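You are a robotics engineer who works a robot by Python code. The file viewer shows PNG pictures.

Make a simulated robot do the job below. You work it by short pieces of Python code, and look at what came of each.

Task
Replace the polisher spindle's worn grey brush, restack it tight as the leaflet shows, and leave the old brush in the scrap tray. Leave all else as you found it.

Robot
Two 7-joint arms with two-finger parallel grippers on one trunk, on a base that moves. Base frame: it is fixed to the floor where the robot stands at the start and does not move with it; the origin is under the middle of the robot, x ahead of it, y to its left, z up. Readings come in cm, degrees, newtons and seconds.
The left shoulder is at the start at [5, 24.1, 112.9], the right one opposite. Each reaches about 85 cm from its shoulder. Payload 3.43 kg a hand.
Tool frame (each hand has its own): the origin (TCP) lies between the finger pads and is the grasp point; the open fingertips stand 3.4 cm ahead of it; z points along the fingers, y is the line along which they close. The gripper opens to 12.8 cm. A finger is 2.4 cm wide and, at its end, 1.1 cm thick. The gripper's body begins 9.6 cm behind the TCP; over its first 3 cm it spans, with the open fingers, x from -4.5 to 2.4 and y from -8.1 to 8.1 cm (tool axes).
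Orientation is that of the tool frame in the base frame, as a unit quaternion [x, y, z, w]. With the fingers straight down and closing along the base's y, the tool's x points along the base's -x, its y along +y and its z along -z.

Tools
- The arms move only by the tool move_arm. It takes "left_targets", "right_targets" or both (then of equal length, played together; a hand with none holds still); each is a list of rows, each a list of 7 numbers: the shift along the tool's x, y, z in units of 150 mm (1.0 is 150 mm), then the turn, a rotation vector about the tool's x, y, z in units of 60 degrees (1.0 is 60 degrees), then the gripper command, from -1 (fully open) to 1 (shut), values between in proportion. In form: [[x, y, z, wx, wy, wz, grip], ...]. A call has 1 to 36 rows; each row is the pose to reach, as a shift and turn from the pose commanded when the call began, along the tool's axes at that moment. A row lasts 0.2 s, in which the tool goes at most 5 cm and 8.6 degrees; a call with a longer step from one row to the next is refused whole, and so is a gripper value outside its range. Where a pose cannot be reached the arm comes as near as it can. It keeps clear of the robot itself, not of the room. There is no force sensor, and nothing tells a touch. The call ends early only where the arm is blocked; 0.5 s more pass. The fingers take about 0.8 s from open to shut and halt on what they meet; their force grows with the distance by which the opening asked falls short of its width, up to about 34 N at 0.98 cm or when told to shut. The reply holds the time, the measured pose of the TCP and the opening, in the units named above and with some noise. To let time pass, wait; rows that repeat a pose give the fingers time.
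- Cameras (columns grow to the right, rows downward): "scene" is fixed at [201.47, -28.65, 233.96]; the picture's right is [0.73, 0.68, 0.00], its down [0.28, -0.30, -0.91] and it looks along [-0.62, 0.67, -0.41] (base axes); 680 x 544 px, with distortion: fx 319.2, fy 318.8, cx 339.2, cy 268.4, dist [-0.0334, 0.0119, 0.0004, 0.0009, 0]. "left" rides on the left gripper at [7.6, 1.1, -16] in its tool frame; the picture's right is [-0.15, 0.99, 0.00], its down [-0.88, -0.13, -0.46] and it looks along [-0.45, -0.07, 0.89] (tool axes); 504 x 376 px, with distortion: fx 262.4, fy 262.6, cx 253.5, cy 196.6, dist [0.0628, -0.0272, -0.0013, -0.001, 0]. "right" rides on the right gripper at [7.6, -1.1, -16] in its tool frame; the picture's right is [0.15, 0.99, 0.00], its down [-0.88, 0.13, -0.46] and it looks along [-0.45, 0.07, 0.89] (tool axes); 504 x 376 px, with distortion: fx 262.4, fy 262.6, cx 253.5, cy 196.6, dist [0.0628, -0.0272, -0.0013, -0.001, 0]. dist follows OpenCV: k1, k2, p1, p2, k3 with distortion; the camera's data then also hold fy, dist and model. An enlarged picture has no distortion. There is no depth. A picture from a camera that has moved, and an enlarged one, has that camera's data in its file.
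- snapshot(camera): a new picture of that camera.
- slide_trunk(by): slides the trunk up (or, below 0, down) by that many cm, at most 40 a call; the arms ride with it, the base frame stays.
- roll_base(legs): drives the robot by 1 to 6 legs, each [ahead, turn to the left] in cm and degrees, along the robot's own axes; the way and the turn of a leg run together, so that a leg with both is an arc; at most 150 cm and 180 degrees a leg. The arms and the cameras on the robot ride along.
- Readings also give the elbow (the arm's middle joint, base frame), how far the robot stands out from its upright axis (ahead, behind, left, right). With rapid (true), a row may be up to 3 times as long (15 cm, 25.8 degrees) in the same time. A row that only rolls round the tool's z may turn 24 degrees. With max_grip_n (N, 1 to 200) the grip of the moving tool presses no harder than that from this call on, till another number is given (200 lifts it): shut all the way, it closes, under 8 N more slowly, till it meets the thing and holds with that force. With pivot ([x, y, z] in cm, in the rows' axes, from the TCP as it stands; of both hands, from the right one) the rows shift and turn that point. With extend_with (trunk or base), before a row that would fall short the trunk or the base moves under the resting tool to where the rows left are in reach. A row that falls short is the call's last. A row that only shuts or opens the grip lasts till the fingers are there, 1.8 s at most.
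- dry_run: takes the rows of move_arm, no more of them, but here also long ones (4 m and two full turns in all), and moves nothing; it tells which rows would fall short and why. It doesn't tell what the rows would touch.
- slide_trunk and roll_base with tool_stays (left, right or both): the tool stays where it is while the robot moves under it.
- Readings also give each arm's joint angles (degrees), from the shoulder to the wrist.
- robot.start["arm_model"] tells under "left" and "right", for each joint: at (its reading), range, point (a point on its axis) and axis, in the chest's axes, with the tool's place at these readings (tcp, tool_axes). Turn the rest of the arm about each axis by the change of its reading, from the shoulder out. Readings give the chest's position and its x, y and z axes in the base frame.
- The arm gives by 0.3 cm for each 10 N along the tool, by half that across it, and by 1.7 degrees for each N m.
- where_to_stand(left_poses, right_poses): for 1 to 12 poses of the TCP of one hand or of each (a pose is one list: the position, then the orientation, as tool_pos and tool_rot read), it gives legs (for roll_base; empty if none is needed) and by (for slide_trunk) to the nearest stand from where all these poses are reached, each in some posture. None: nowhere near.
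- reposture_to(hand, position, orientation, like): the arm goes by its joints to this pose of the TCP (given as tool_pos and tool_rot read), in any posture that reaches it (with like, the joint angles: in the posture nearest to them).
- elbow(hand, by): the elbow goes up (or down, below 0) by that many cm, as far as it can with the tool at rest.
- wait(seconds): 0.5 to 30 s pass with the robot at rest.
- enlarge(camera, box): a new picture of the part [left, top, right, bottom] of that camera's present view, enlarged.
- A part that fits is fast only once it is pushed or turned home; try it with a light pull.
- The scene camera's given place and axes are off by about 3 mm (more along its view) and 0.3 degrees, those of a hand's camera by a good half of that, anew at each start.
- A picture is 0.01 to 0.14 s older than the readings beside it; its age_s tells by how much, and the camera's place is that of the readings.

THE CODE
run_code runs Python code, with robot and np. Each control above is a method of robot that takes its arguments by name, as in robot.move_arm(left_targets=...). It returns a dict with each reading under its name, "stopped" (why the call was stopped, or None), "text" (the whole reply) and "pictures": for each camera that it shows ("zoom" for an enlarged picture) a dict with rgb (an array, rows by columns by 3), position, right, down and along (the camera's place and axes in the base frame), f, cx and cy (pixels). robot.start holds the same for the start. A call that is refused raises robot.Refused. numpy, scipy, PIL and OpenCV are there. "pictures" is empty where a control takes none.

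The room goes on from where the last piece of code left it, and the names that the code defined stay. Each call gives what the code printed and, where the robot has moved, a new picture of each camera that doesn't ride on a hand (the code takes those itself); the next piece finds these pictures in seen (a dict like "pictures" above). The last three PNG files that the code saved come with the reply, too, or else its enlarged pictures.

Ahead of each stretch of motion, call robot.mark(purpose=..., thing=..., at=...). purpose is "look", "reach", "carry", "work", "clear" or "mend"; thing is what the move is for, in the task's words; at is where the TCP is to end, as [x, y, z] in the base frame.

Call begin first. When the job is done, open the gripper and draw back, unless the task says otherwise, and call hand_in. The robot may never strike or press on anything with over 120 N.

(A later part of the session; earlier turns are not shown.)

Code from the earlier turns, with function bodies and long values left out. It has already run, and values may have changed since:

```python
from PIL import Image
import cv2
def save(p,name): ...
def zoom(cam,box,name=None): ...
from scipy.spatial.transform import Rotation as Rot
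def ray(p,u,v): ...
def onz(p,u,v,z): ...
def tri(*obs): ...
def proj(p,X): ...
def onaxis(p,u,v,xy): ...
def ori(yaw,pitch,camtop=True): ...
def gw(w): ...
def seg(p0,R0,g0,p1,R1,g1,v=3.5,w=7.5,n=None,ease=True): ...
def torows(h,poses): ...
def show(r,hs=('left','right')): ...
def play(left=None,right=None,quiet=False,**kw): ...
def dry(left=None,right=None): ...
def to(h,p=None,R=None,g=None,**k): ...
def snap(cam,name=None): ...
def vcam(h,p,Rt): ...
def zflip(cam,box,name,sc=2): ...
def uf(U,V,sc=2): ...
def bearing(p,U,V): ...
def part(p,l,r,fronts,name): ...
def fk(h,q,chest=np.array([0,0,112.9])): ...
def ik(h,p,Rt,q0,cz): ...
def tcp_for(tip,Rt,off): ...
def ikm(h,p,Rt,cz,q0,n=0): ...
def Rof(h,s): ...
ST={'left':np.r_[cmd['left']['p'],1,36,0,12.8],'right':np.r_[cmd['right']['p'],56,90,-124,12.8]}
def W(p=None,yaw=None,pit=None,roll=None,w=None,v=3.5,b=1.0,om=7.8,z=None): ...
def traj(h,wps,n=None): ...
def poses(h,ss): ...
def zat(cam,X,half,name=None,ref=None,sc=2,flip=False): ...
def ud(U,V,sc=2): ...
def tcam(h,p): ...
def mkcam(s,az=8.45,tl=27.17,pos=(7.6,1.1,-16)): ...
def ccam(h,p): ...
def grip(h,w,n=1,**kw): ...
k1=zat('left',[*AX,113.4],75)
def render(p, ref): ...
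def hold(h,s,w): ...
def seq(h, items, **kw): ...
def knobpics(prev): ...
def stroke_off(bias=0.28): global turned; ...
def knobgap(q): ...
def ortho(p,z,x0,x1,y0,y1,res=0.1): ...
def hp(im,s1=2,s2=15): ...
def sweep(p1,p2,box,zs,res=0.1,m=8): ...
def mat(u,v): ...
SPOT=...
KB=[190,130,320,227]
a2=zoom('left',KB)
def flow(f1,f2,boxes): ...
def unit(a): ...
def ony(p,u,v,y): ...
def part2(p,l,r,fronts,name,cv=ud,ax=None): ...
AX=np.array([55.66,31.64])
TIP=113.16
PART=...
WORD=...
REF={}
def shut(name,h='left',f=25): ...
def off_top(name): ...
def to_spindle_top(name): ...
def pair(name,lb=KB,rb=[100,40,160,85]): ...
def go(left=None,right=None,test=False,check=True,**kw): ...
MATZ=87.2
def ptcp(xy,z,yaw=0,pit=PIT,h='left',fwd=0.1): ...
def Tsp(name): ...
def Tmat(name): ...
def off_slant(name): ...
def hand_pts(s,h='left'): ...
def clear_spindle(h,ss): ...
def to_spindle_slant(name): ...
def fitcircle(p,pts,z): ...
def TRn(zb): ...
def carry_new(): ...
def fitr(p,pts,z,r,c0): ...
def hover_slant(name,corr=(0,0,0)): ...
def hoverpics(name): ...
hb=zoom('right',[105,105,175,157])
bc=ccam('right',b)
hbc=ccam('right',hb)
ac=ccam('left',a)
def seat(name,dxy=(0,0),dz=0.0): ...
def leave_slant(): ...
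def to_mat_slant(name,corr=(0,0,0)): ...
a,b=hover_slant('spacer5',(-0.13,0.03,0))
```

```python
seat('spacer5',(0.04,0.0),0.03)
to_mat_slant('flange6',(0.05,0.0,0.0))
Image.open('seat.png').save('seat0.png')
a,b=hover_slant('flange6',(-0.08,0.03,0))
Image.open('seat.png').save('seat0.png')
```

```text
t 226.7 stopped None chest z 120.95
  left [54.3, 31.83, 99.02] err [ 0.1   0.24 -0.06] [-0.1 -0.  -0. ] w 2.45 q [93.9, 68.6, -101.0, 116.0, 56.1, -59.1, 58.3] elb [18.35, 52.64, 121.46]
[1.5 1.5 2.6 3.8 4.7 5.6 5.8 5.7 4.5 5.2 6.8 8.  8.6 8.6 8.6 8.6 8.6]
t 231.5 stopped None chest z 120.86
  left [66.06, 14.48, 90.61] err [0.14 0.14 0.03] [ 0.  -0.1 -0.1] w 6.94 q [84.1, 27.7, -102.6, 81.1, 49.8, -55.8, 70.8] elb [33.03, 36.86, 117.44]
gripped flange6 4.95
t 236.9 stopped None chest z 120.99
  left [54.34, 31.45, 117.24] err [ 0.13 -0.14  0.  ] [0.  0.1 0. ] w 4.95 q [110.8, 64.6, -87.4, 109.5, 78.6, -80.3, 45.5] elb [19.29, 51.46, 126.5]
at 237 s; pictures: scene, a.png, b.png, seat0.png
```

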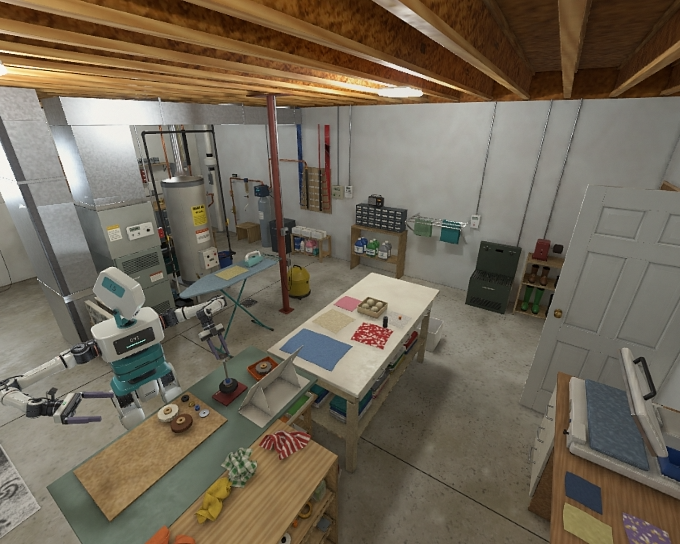

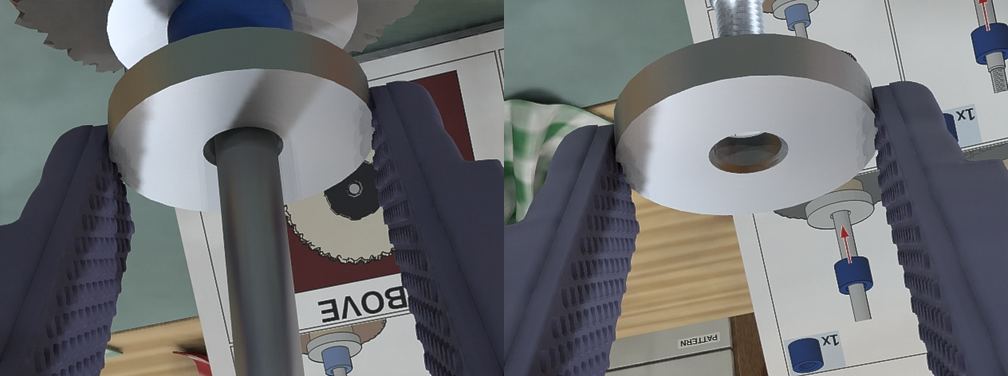

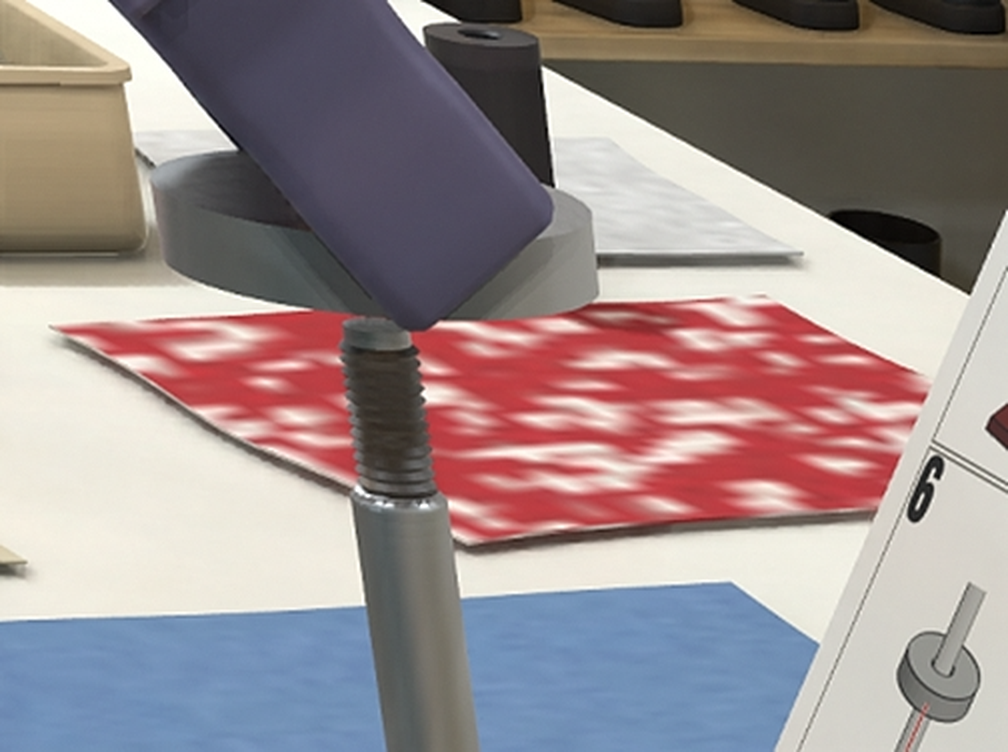

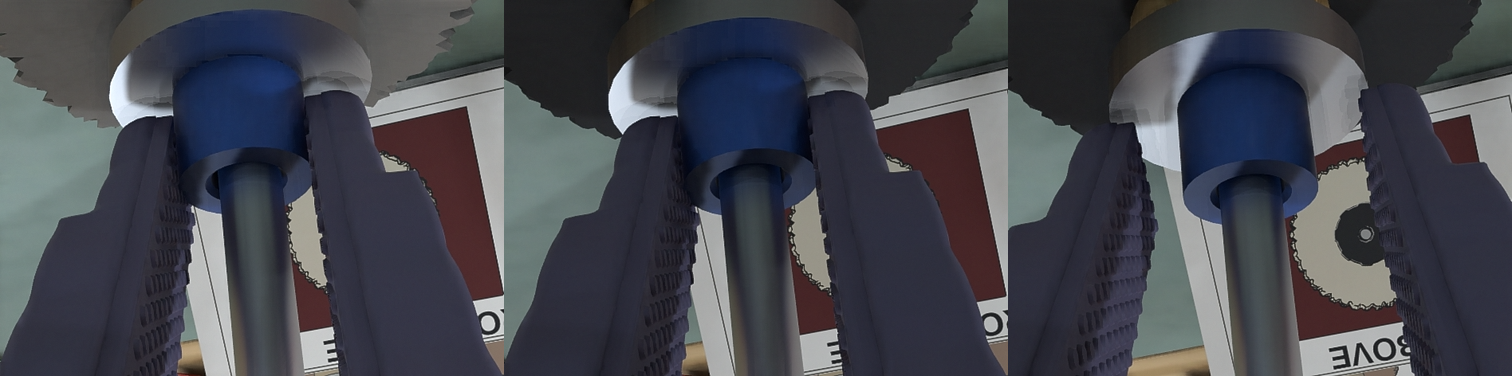

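```python
seat('flange6',(-0.16,0.0),0.1)
def Htop(name): return PART[name][3]+3.4-PART[name][0]
def to_mat_top(name,lead,dz=0.03,roll=0):
    E=np.r_[SPOT[name],MATZ+Htop(name)+dz]
    robot.mark(purpose='reach',thing=WORD[name],at=list(E))
    w=lead+[W(E+[0,0,8],pit=90,roll=roll,w=PART[name][2]+1.8,b=1.5),W(E+[0,0,1.5],v=2.8,b=0.7),W(E,v=0.9)]
    cl=clear_spindle('left',traj('left',w));print(cl)
    go(w);m=zoom('left',KB);REF[name]['pre']=m
    Image.fromarray(np.hstack([REF[name]['on']['rgb'],m['rgb']])).save('pre.png')
w=leave_slant()+[W([52,12,105],pit=68,b=1.5)]
E=np.r_[SPOT['brown'],MATZ+Htop('brown')]
print(clear_spindle('left',traj('left',w+[W(E+[0,0,8],pit=90,b=1.5),W(E)])))
to_mat_top('brown',w)
```

```text
t 240.2 stopped None chest z 120.92
  left [54.13, 31.57, 100.84] err [ 0.08 -0.02 -0.13] [0.  0.1 0. ] w 4.95 q [95.8, 68.9, -99.7, 116.6, 58.7, -61.4, 56.9] elb [17.98, 52.39, 121.93]
[ 2.8  2.8  3.6  4.3  4.8  5.5  7.   8.8  9.6 11.3 13.8 16.5 19.3 21.
 21.6 21.6 21.6]
[ 2.8  2.8  3.6  4.3  4.7  5.4  6.8  8.8  9.4 11.1 13.4 16.1 18.9 20.7
 21.6 21.6 21.6 21.6 21.6]
t 245.1 stopped None chest z 121.1
  left [58.94, 1.5, 94.1] err [ 0.2   0.13 -0.13] [-0.1  0.1 -0.2] w 5.97 q [87.6, -2.7, -93.3, 40.8, 91.1, -86.2, 43.4] elb [35.73, 20.9, 119.76]
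at 245 s; pictures: scene, seat.png, pre.png
```

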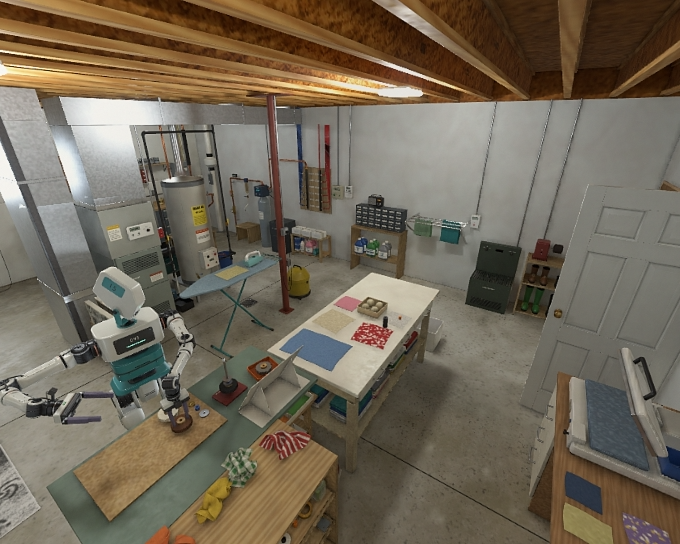

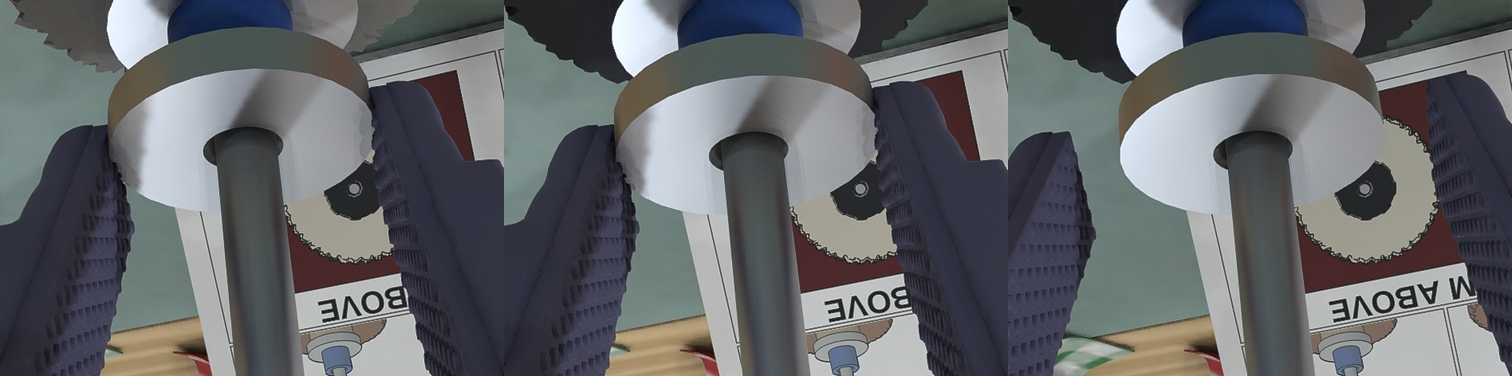

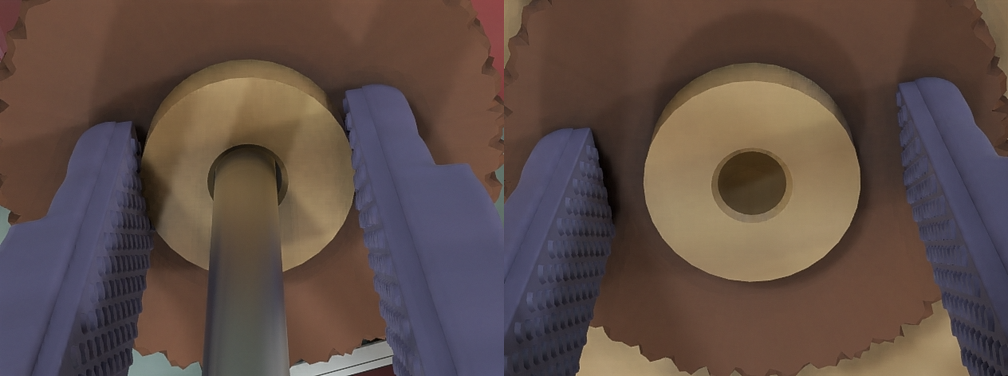

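```python
def hover_top(name,corr=(0,0),roll=None):
    bot,top,dia,tz,ro=PART[name];s=ST['left'][:3].copy();d=unit(SPOT[name]-AX);A=AX+corr
    shut(name);REF[name]['re']=zoom('left',KB)
    robot.mark(purpose='carry',thing=WORD[name],at=[*A,tz+3.4])
    zc=TIP+Htop(name);out=max(9,ro+6.5)
    go([W(s+[0,0,1.0],v=0.9,b=0.5),W(s+[0,0,12],v=3.2,b=1.5),W([*(A+out*d),zc+2.6],b=1.2),W([*A,zc+2.4],v=2.6,b=0.8,roll=roll),W(z=zc+0.7,v=1.0)])
    return hoverpics(name)
HB=[90,32,170,92]
a,b=hover_top('brown',(-0.15,0))
hs=zoom('scene',[205,340,245,372]);save(hs,'c.png')
```

```text
gripped brown 4.05
t 251.3 stopped None chest z 120.97
  left [55.73, 31.74, 120.73] err [ 0.22  0.1  -0.13] [-0.1  0.1 -0.2] w 4.05 q [117.1, 33.6, -95.1, 52.8, 102.4, -111.6, 20.4] elb [29.3, 39.72, 133.0]
at 251 s; pictures: scene, a.png, b.png, c.png
```

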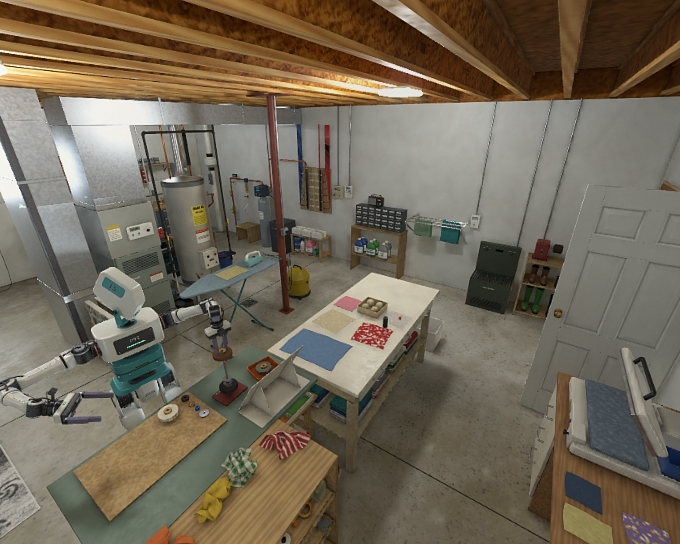

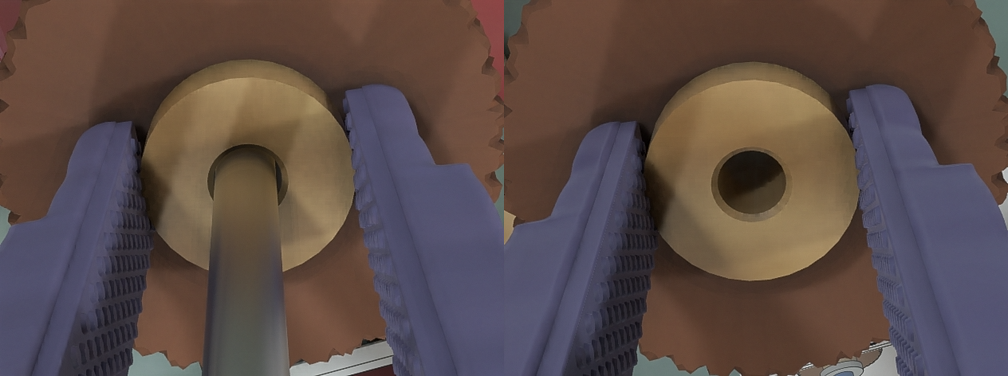

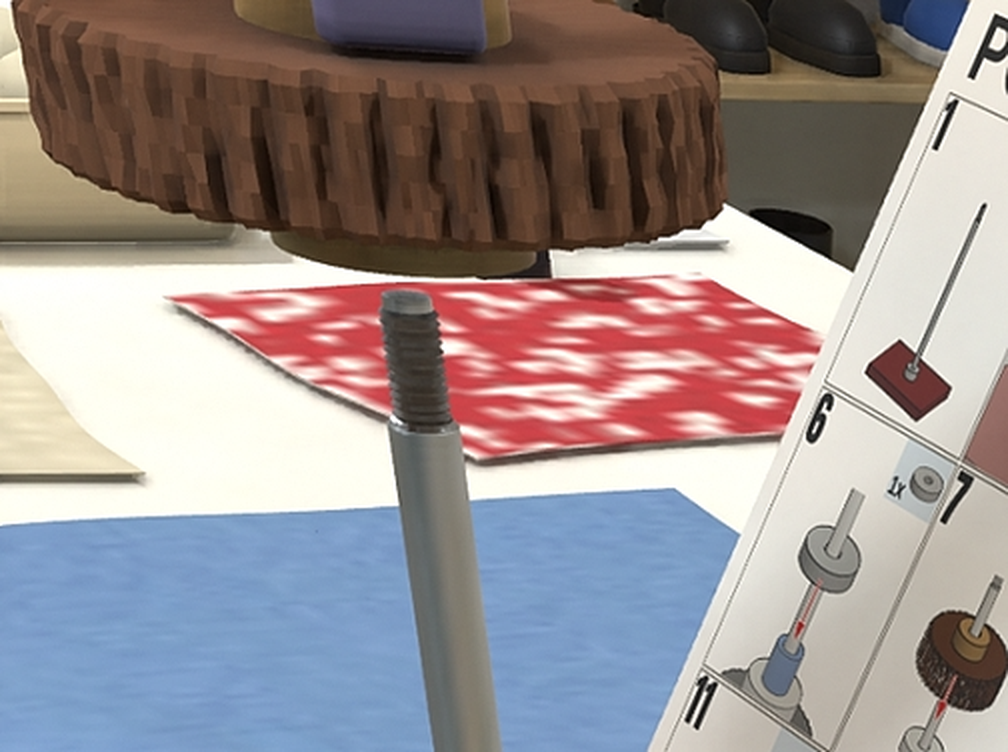

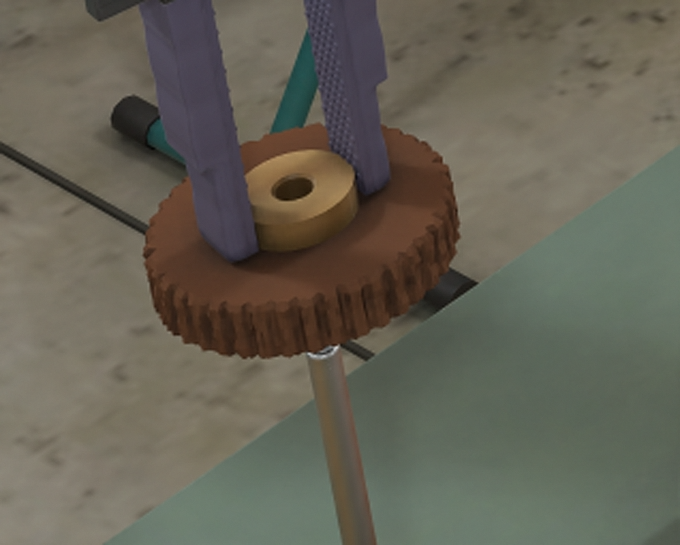

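```python
bc=ccam('right',b)
part2(bc,(234,8),(511,30),[],'upper hub')
part2(bc,(271,236),(538,257),[(410,276)],'lower hub')
part2(bc,(389,435),(460,437),[],'shaft')
part2(bc,(433,745),(500,745),[],'shaft')
print(ony(bc,*ud(405,297),31.64))
part2(hs,(308,362),(340,357),[],'shaft',cv=lambda u,v:(u,v))
part2(hs,(342,535),(374,535),[],'shaft',cv=lambda u,v:(u,v))
part2(hs,(272,191),(314,185),[],'hole',cv=lambda u,v:(u,v))
```

```text
upper hub dia 4.22 lateral(left+) 0.07 z []
lower hub dia 4.22 lateral(left+) 0.06 z [113.8]
shaft dia 1.17 lateral(left+) 0.2 z []
shaft dia 1.17 lateral(left+) 0.23 z []
[ 55.45716067  31.64       112.98900825]
shaft dia 1.11 lateral(left+) 0.11 z []
shaft dia 1.1 lateral(left+) 0.09 z []
hole dia 1.43 lateral(left+) 0.05 z []
at 251 s; pictures: none, as the robot has not moved
```

```python
seat('brown',(-0.13,0.0),0.05)
def leave_top(name):
    d=unit(SPOT[name]-AX);s=ST['left'][:3]
    return [W(z=s[2]+1.2,v=1.4,b=0.5),W([*AX,119.2],v=3.0,b=0.8),W([*(AX+9.5*d),118.5],b=1.3)]
to_mat_top('flange8',leave_top('flange8'))
HB=[100,36,160,81]
a,b=hover_top('flange8',(-0.12,0))
Image.open('seat.png').save('seat0.png')
```

```text
t 254.5 stopped None chest z 120.91
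  left [55.43, 31.67, 105.27] err [ 0.05  0.03 -0.17] [-0.2  0.  -0.2] w 4.04 q [104.4, 43.7, -99.0, 72.2, 99.7, -94.0, 27.8] elb [28.1, 44.14, 126.16]
[2.4 2.4 2.4 2.4 2.4 2.6 2.3 3.2 5.  6.7 7.8 7.1 7.1 8.4 9.4 9.9 9.9 9.9
 9.9 9.9]
t 259.6 stopped None chest z 120.56
  left [59.96, 13.18, 90.68] err [ 0.12 -0.02 -0.1 ] [-0.1  0.3 -0.3] w 6.84 q [89.0, 14.1, -102.5, 52.4, 97.2, -79.5, 37.6] elb [35.66, 29.93, 119.55]
gripped flange8 4.98
t 265.4 stopped None chest z 121.1
  left [55.59, 31.46, 117.32] err [ 0.05 -0.18 -0.09] [-0.1  0.3 -0.3] w 4.98 q [115.1, 36.7, -97.1, 59.2, 103.4, -107.3, 23.0] elb [28.46, 40.8, 131.78]
at 265 s; pictures: scene, a.png, b.png, seat0.png
```

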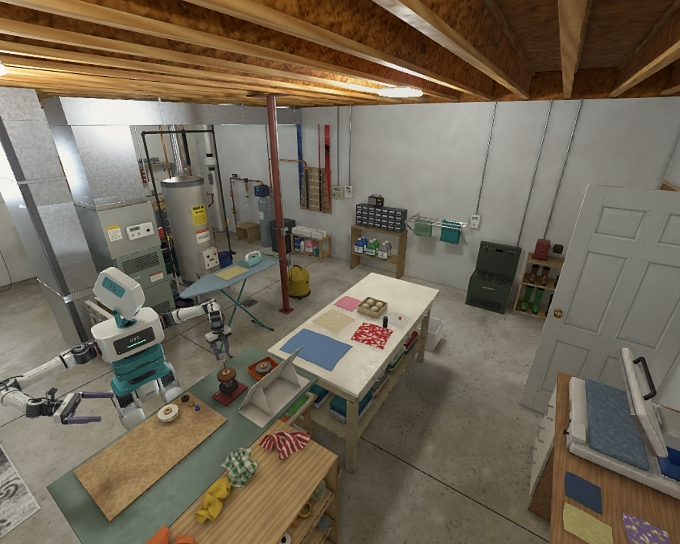

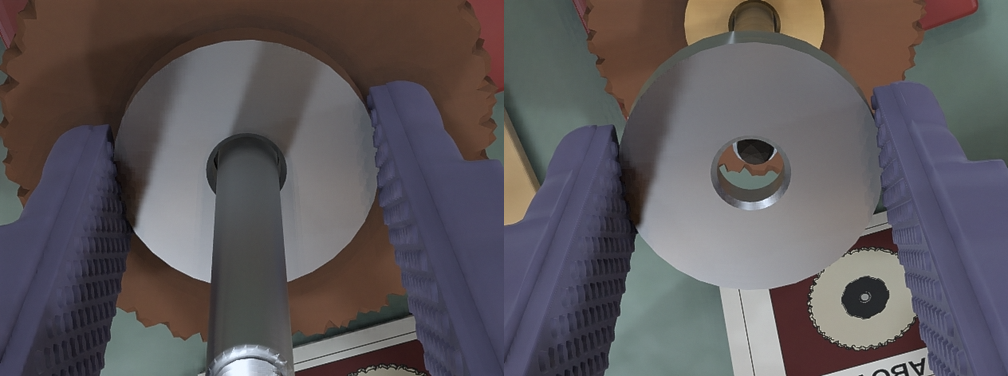

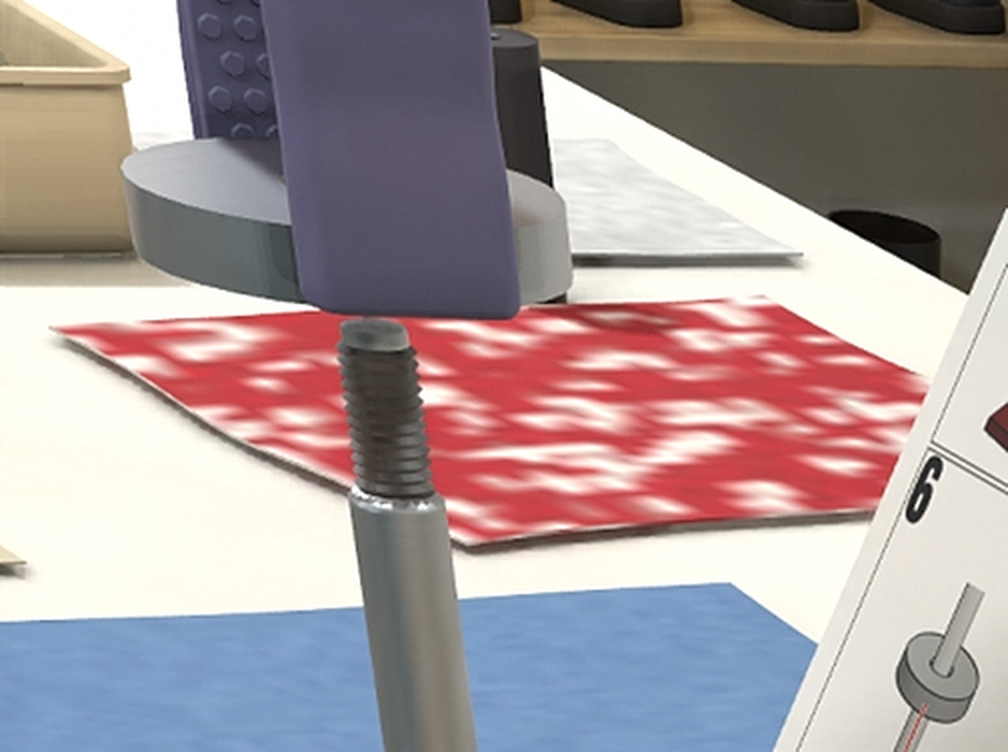

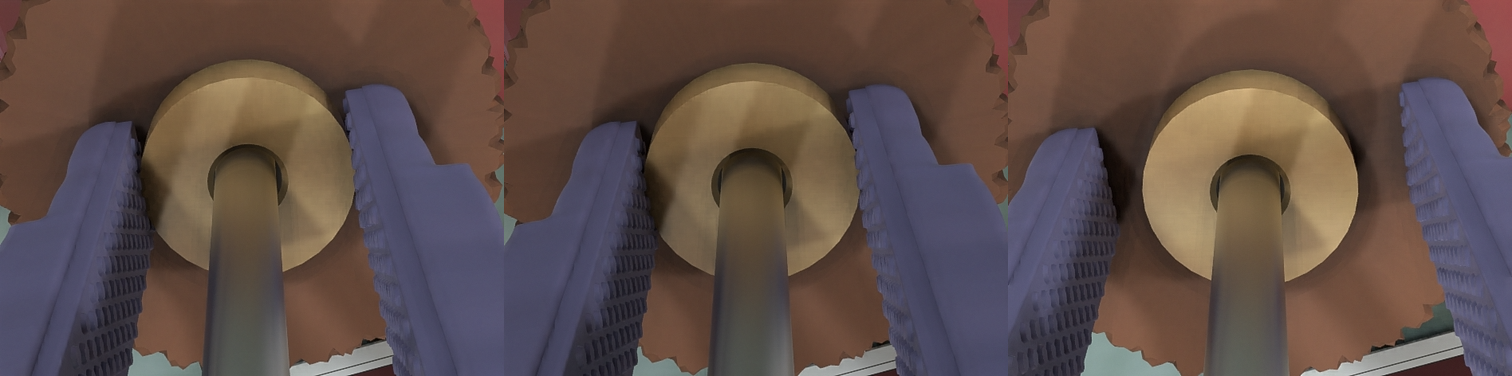

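```python
seat('flange8',(0.09,0.07),0.05)
to_mat_top('spacer9',leave_top('spacer9'),dz=0.1)
a,b=hover_top('spacer9',(-0.06,0.04))
Image.open('seat.png').save('seat0.png')
```

```text
t 267.9 stopped None chest z 120.96
  left [55.68, 31.75, 106.33] err [ 0.05  0.04 -0.22] [-0.1  0.3 -0.3] w 4.98 q [105.1, 42.7, -99.0, 70.4, 100.1, -95.2, 27.1] elb [28.38, 43.56, 126.99]
[ 2.8  2.8  2.8  2.9  3.   2.4  2.4  4.1  6.3  7.9  7.8  7.6  8.9 10.1
 10.7 10.7 10.7 10.7 10.7]
t 273.0 stopped None chest z 120.94
  left [53.95, 12.41, 90.94] err [ 0.04  0.18 -0.16] [-0.2  0.2 -0. ] w 4.38 q [90.2, 22.8, -102.7, 75.0, 93.7, -77.7, 51.8] elb [34.31, 34.09, 120.83]
gripped spacer9 2.46
t 279.0 stopped None chest z 120.91
  left [55.61, 31.83, 117.58] err [ 0.01  0.15 -0.08] [ 0.3  0.  -0.1] w 2.46 q [115.2, 36.8, -97.0, 59.0, 103.0, -107.5, 22.8] elb [28.42, 41.18, 131.54]
at 279 s; pictures: scene, a.png, b.png, seat0.png
```

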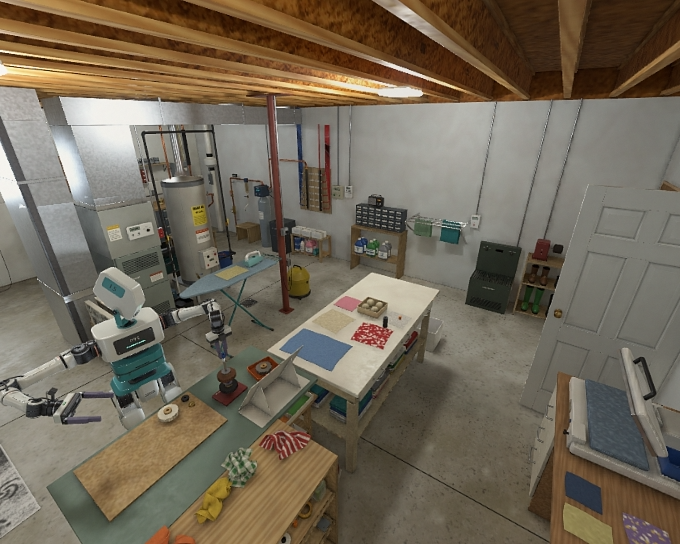

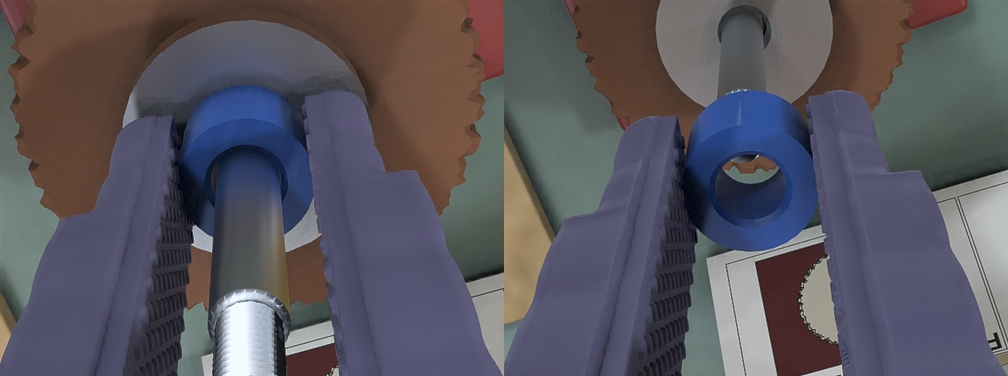

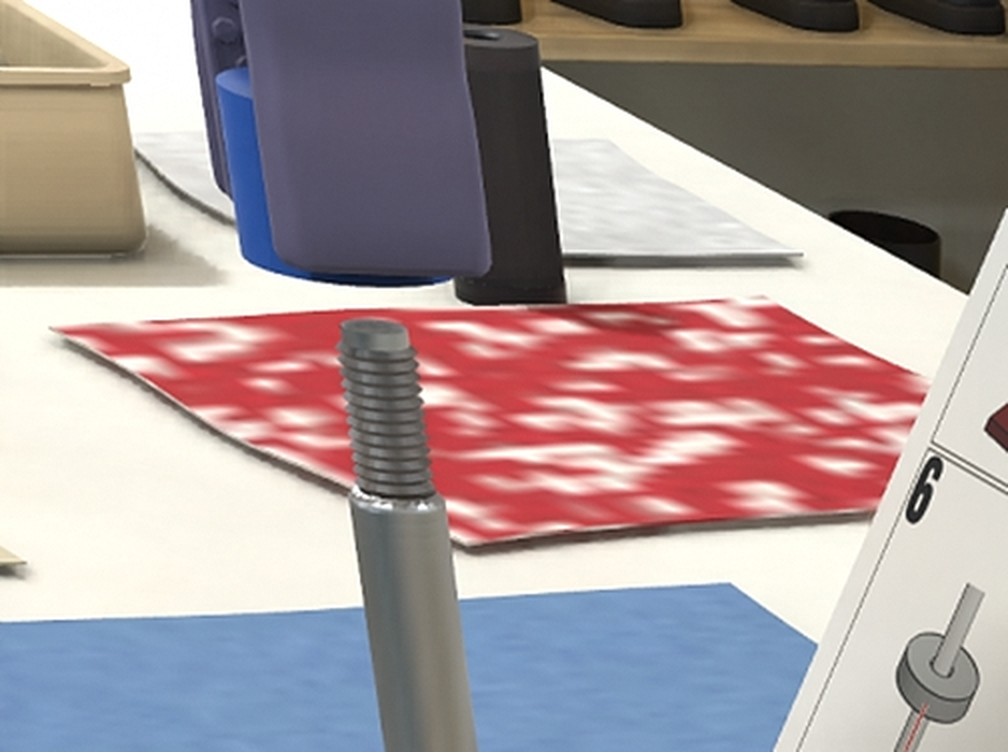

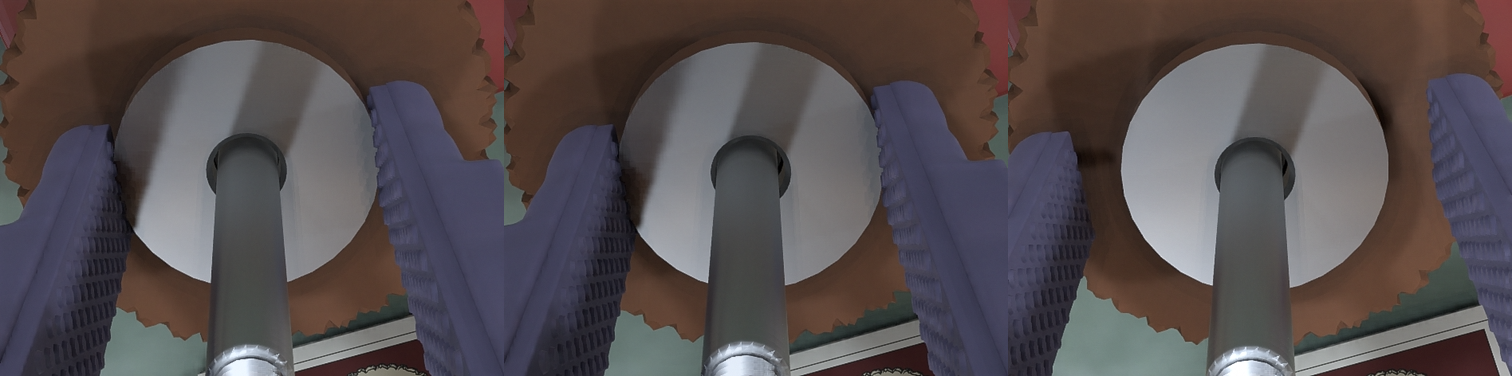

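```python
seat('spacer9',(0.1,-0.13),0.05)
to_mat_top('white',leave_top('white'),dz=0.05)
HB=[90,28,170,88]
a,b=hover_top('white',(-0.04,0.0))
hs=zoom('scene',[205,340,245,372])
Image.fromarray(np.hstack([np.array(Image.open('seat.png'))[:,504:],cv2.resize(hs['rgb'],(469,376))])).save('seat0.png');save(hs,'hs.png')
Image.open('a.png').save('a.png');Image.open('b.png').save('b.png');Image.open('seat0.png').save('seat0.png')
```

```text
t 281.6 stopped None chest z 120.87
  left [55.75, 31.61, 107.58] err [ 0.05  0.06 -0.14] [ 0.  -0.2  0. ] w 2.46 q [106.7, 42.2, -98.9, 69.9, 100.7, -96.3, 27.3] elb [28.28, 43.51, 127.33]
[ 1.5  1.5  1.5  1.6  2.3  2.3  3.8  6.4  9.2 11.9 12.8 14.  15.9 18.2
 20.8 22.9 23.8 23.9 23.9 23.9 23.9]
t 287.0 stopped None chest z 120.66
  left [47.08, -0.57, 94.31] err [0.19 0.01 0.1 ] [0.2 0.1 0.2] w 6.05 q [96.1, 8.3, -103.6, 81.3, 98.1, -78.6, 71.6] elb [35.52, 26.58, 123.49]
gripped white 4.05
t 293.6 stopped None chest z 120.9
  left [55.67, 31.92, 120.6] err [ 0.05  0.28 -0.22] [0.1 0.1 0.2] w 4.05 q [120.4, 33.2, -102.8, 52.9, 107.7, -108.7, 20.0] elb [28.49, 39.59, 133.95]
at 294 s; pictures: scene, a.png, b.png, seat0.png
```

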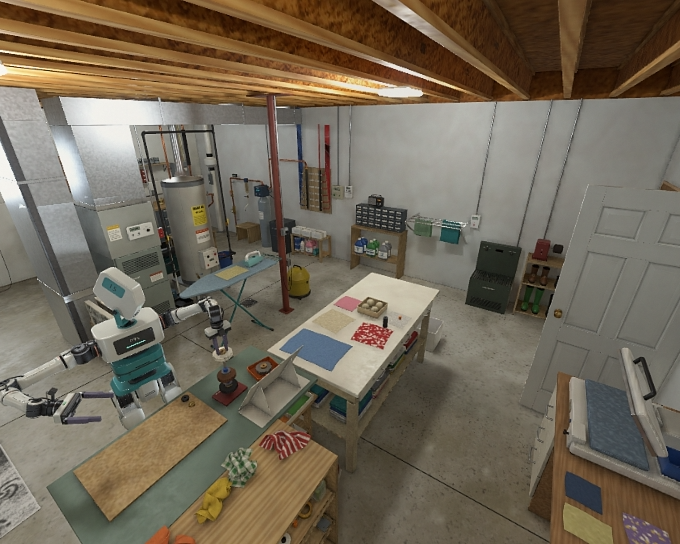

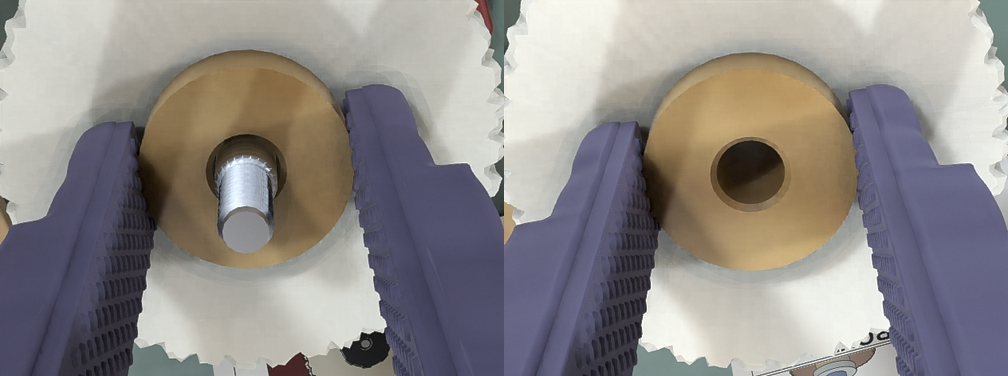

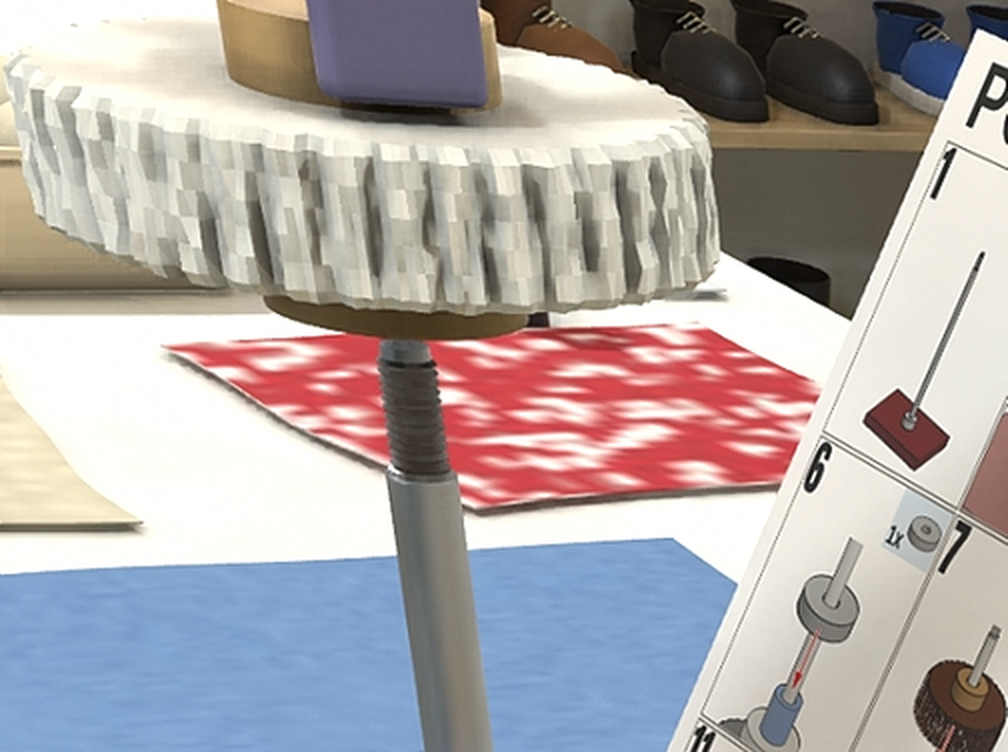

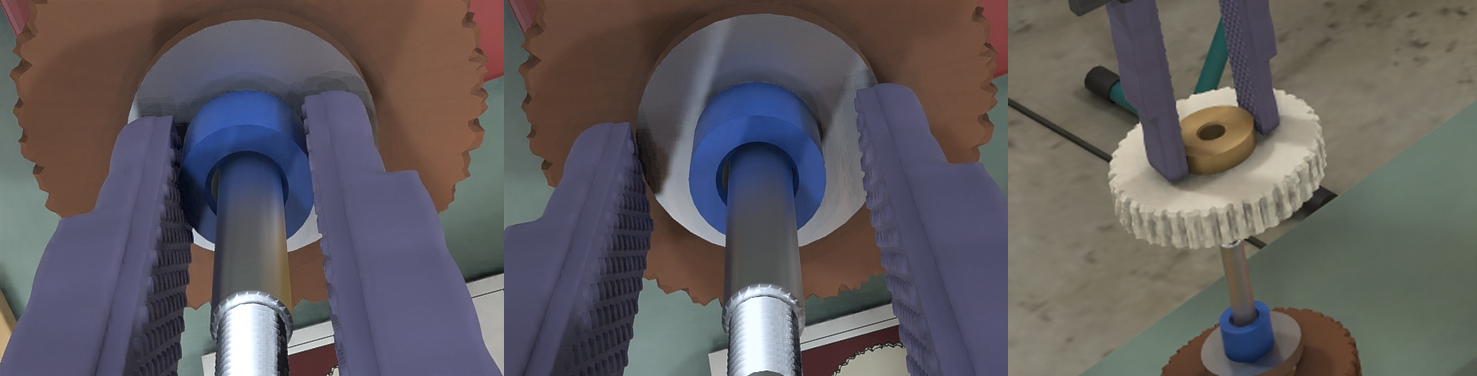

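```python
bc=ccam('right',b)
part2(bc,(223,40),(498,65),[],'upper hub')
part2(bc,(264,300),(528,317),[(410,338)],'lower hub')
part2(bc,(387,485),(459,487),[],'shaft')
part2(bc,(424,745),(493,745),[],'shaft')
print(ony(bc,*ud(404,346),31.64))
Image.fromarray(hs['rgb']).resize((1360,1090),Image.LANCZOS).save('a.png')
```

```text
upper hub dia 4.16 lateral(left+) 0.2 z []
lower hub dia 4.18 lateral(left+) 0.21 z [113.59]
shaft dia 1.18 lateral(left+) 0.21 z []
shaft dia 1.19 lateral(left+) 0.22 z []
[ 55.4606445   31.64       112.98582346]
at 294 s; pictures: a.png
```

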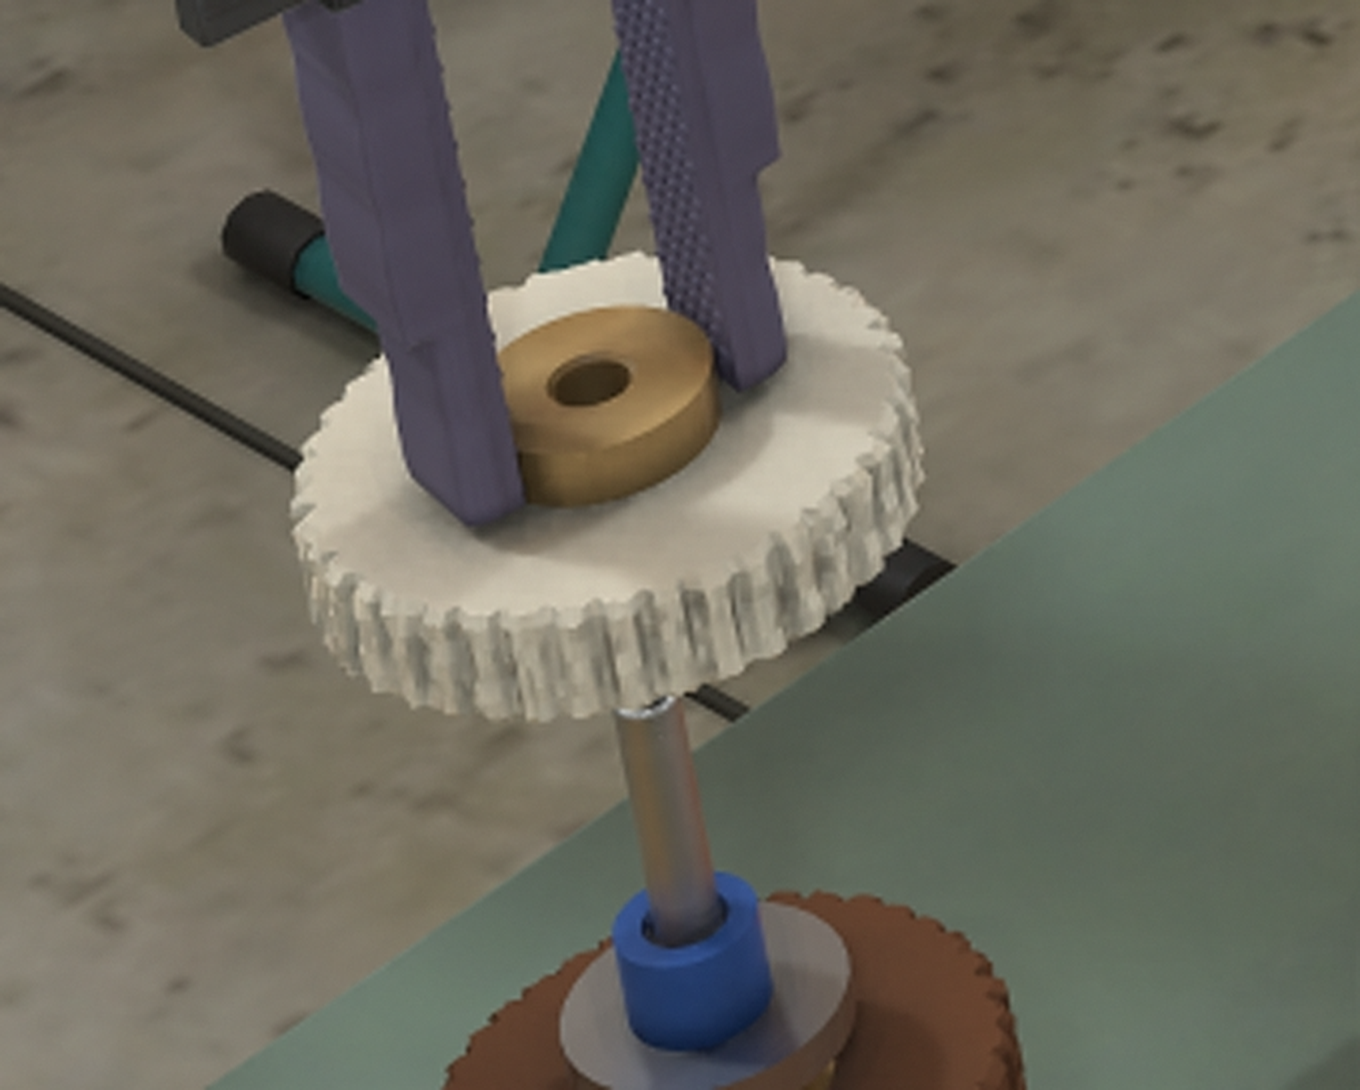

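```python
seat('white',(0.0,-0.07),0.1)
to_mat_top('brass',leave_top('brass'),dz=0.03)
HB=[100,36,160,81]
a,b=hover_top('brass',(-0.02,-0.04))
Image.open('seat.png').save('seat0.png')
```

```text
t 295.9 stopped None chest z 120.93
  left [55.72, 31.68, 112.84] err [ 0.1   0.11 -0.11] [0.3 0.1 0.2] w 4.04 q [114.6, 39.0, -104.4, 64.8, 106.3, -99.6, 25.0] elb [28.13, 42.26, 130.99]
[ 2.3  2.4  2.6  2.4  2.5  4.3  6.4  8.1  8.3  7.7  8.6 10.2 11.4 11.9
 11.9 11.9 11.9 11.9]
t 300.5 stopped None chest z 120.88
  left [48.47, 11.33, 90.66] err [-0.02 -0.01 -0.13] [-0.1 -0.1  0.1] w 5.44 q [97.0, 25.6, -111.6, 90.4, 96.5, -71.3, 62.6] elb [33.47, 35.84, 123.63]
gripped brass 3.44
t 306.1 stopped None chest z 120.93
  left [55.65, 31.63, 117.38] err [ 0.01  0.03 -0.04] [0.1 0.1 0. ] w 3.44 q [118.1, 36.1, -103.5, 59.0, 107.6, -104.6, 22.4] elb [28.13, 40.78, 132.87]
at 306 s; pictures: scene, a.png, b.png, seat0.png
```

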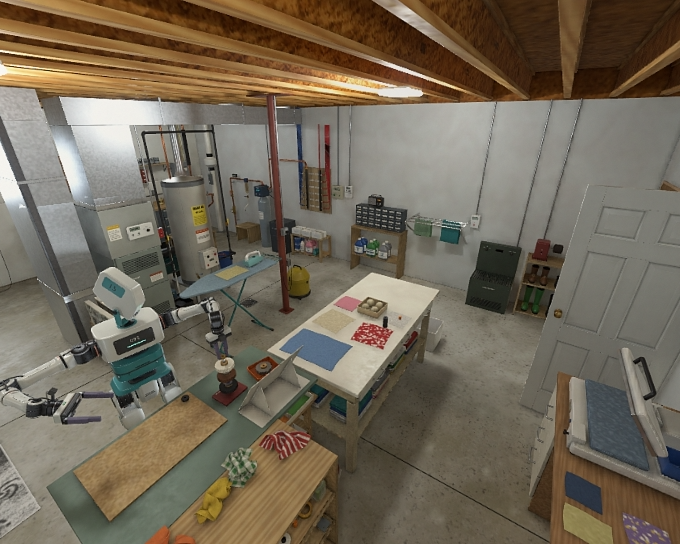

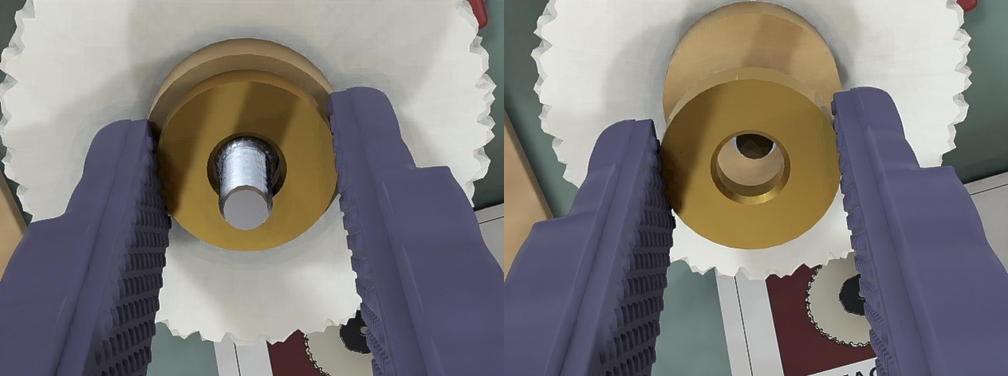

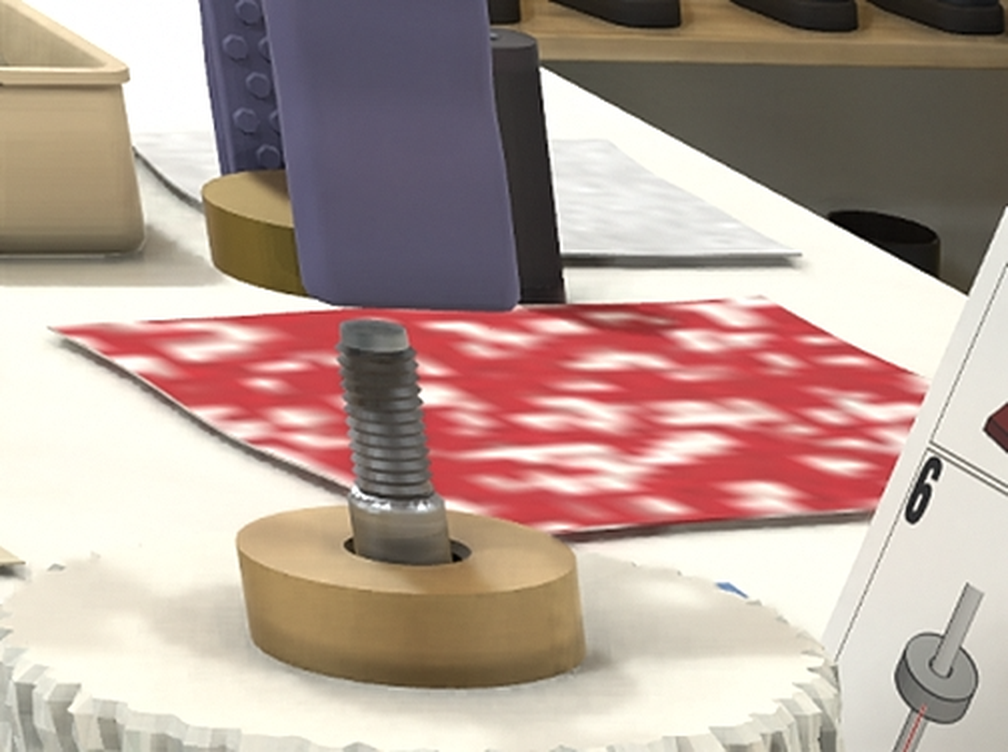

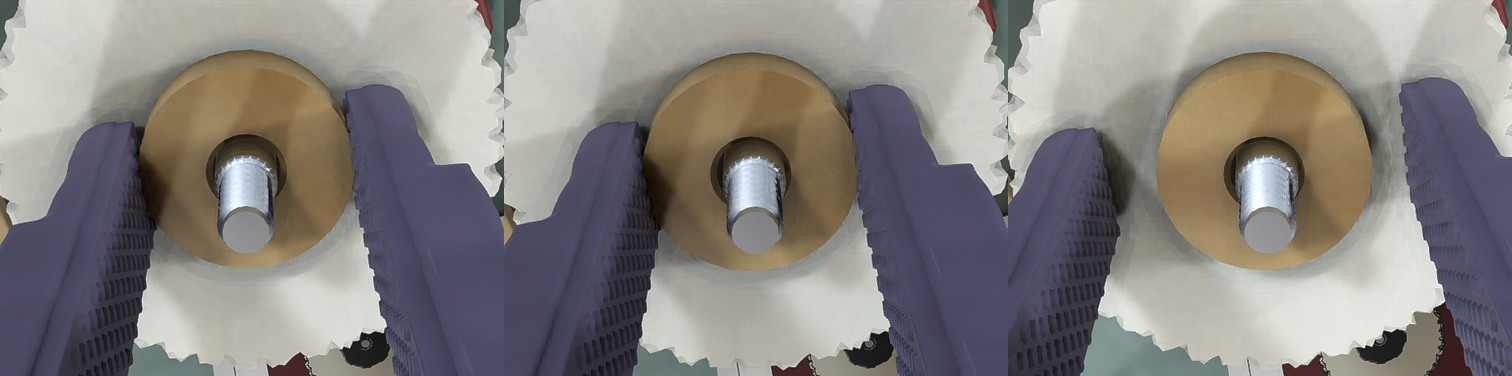

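```python
seat('brass',(0.0,0.07),0.06)
kt=onz(tcam('left',a2),247,197,1.55);print(kt)
KP=SPOT['knob']+(ori(0,90,False)*Rot.from_rotvec([0,0,np.radians(-40)])).apply(kt)[:2];print(KP,SPOT['knob'])
SPOT['knob']=KP
PART['knob']=(111.28,113.48,4.3,111.78,2.2)
REF['knob']=dict(on=k1)
lead=leave_top('knob');lead[-1]['roll']=-20
to_mat_top('knob',lead,dz=0.03,roll=-70)
print(onz(tcam('left',REF['knob']['pre']),246,190,1.7))
```

```text
t 307.9 stopped None chest z 120.93
  left [55.89, 31.72, 113.99] err [ 0.25  0.05 -0.1 ] [0.1 0.1 0. ] w 3.44 q [115.1, 38.5, -103.4, 63.4, 106.3, -101.1, 24.2] elb [28.33, 41.79, 131.1]
[-0.04430401 -0.01668967  1.55      ]
[42.60866675 10.38419304] [42.564  10.3685]
[ 2.1  2.2  2.7  2.6  4.3  6.8  9.4 11.8 12.5 13.8 15.7 17.7 18.9 19.3
 19.3 19.3 19.3 19.3]
t 312.6 stopped None chest z 120.92
  left [42.71, 10.46, 90.93] err [ 0.1   0.08 -0.2 ] [-0.   0.3  0.2] w 6.01 q [104.8, 25.3, -120.2, 103.8, 98.6, -64.2, 143.0] elb [33.02, 36.2, 127.51]
[ 0.03533968 -0.02379808  1.7       ]
at 313 s; pictures: scene, seat.png, pre.png
```

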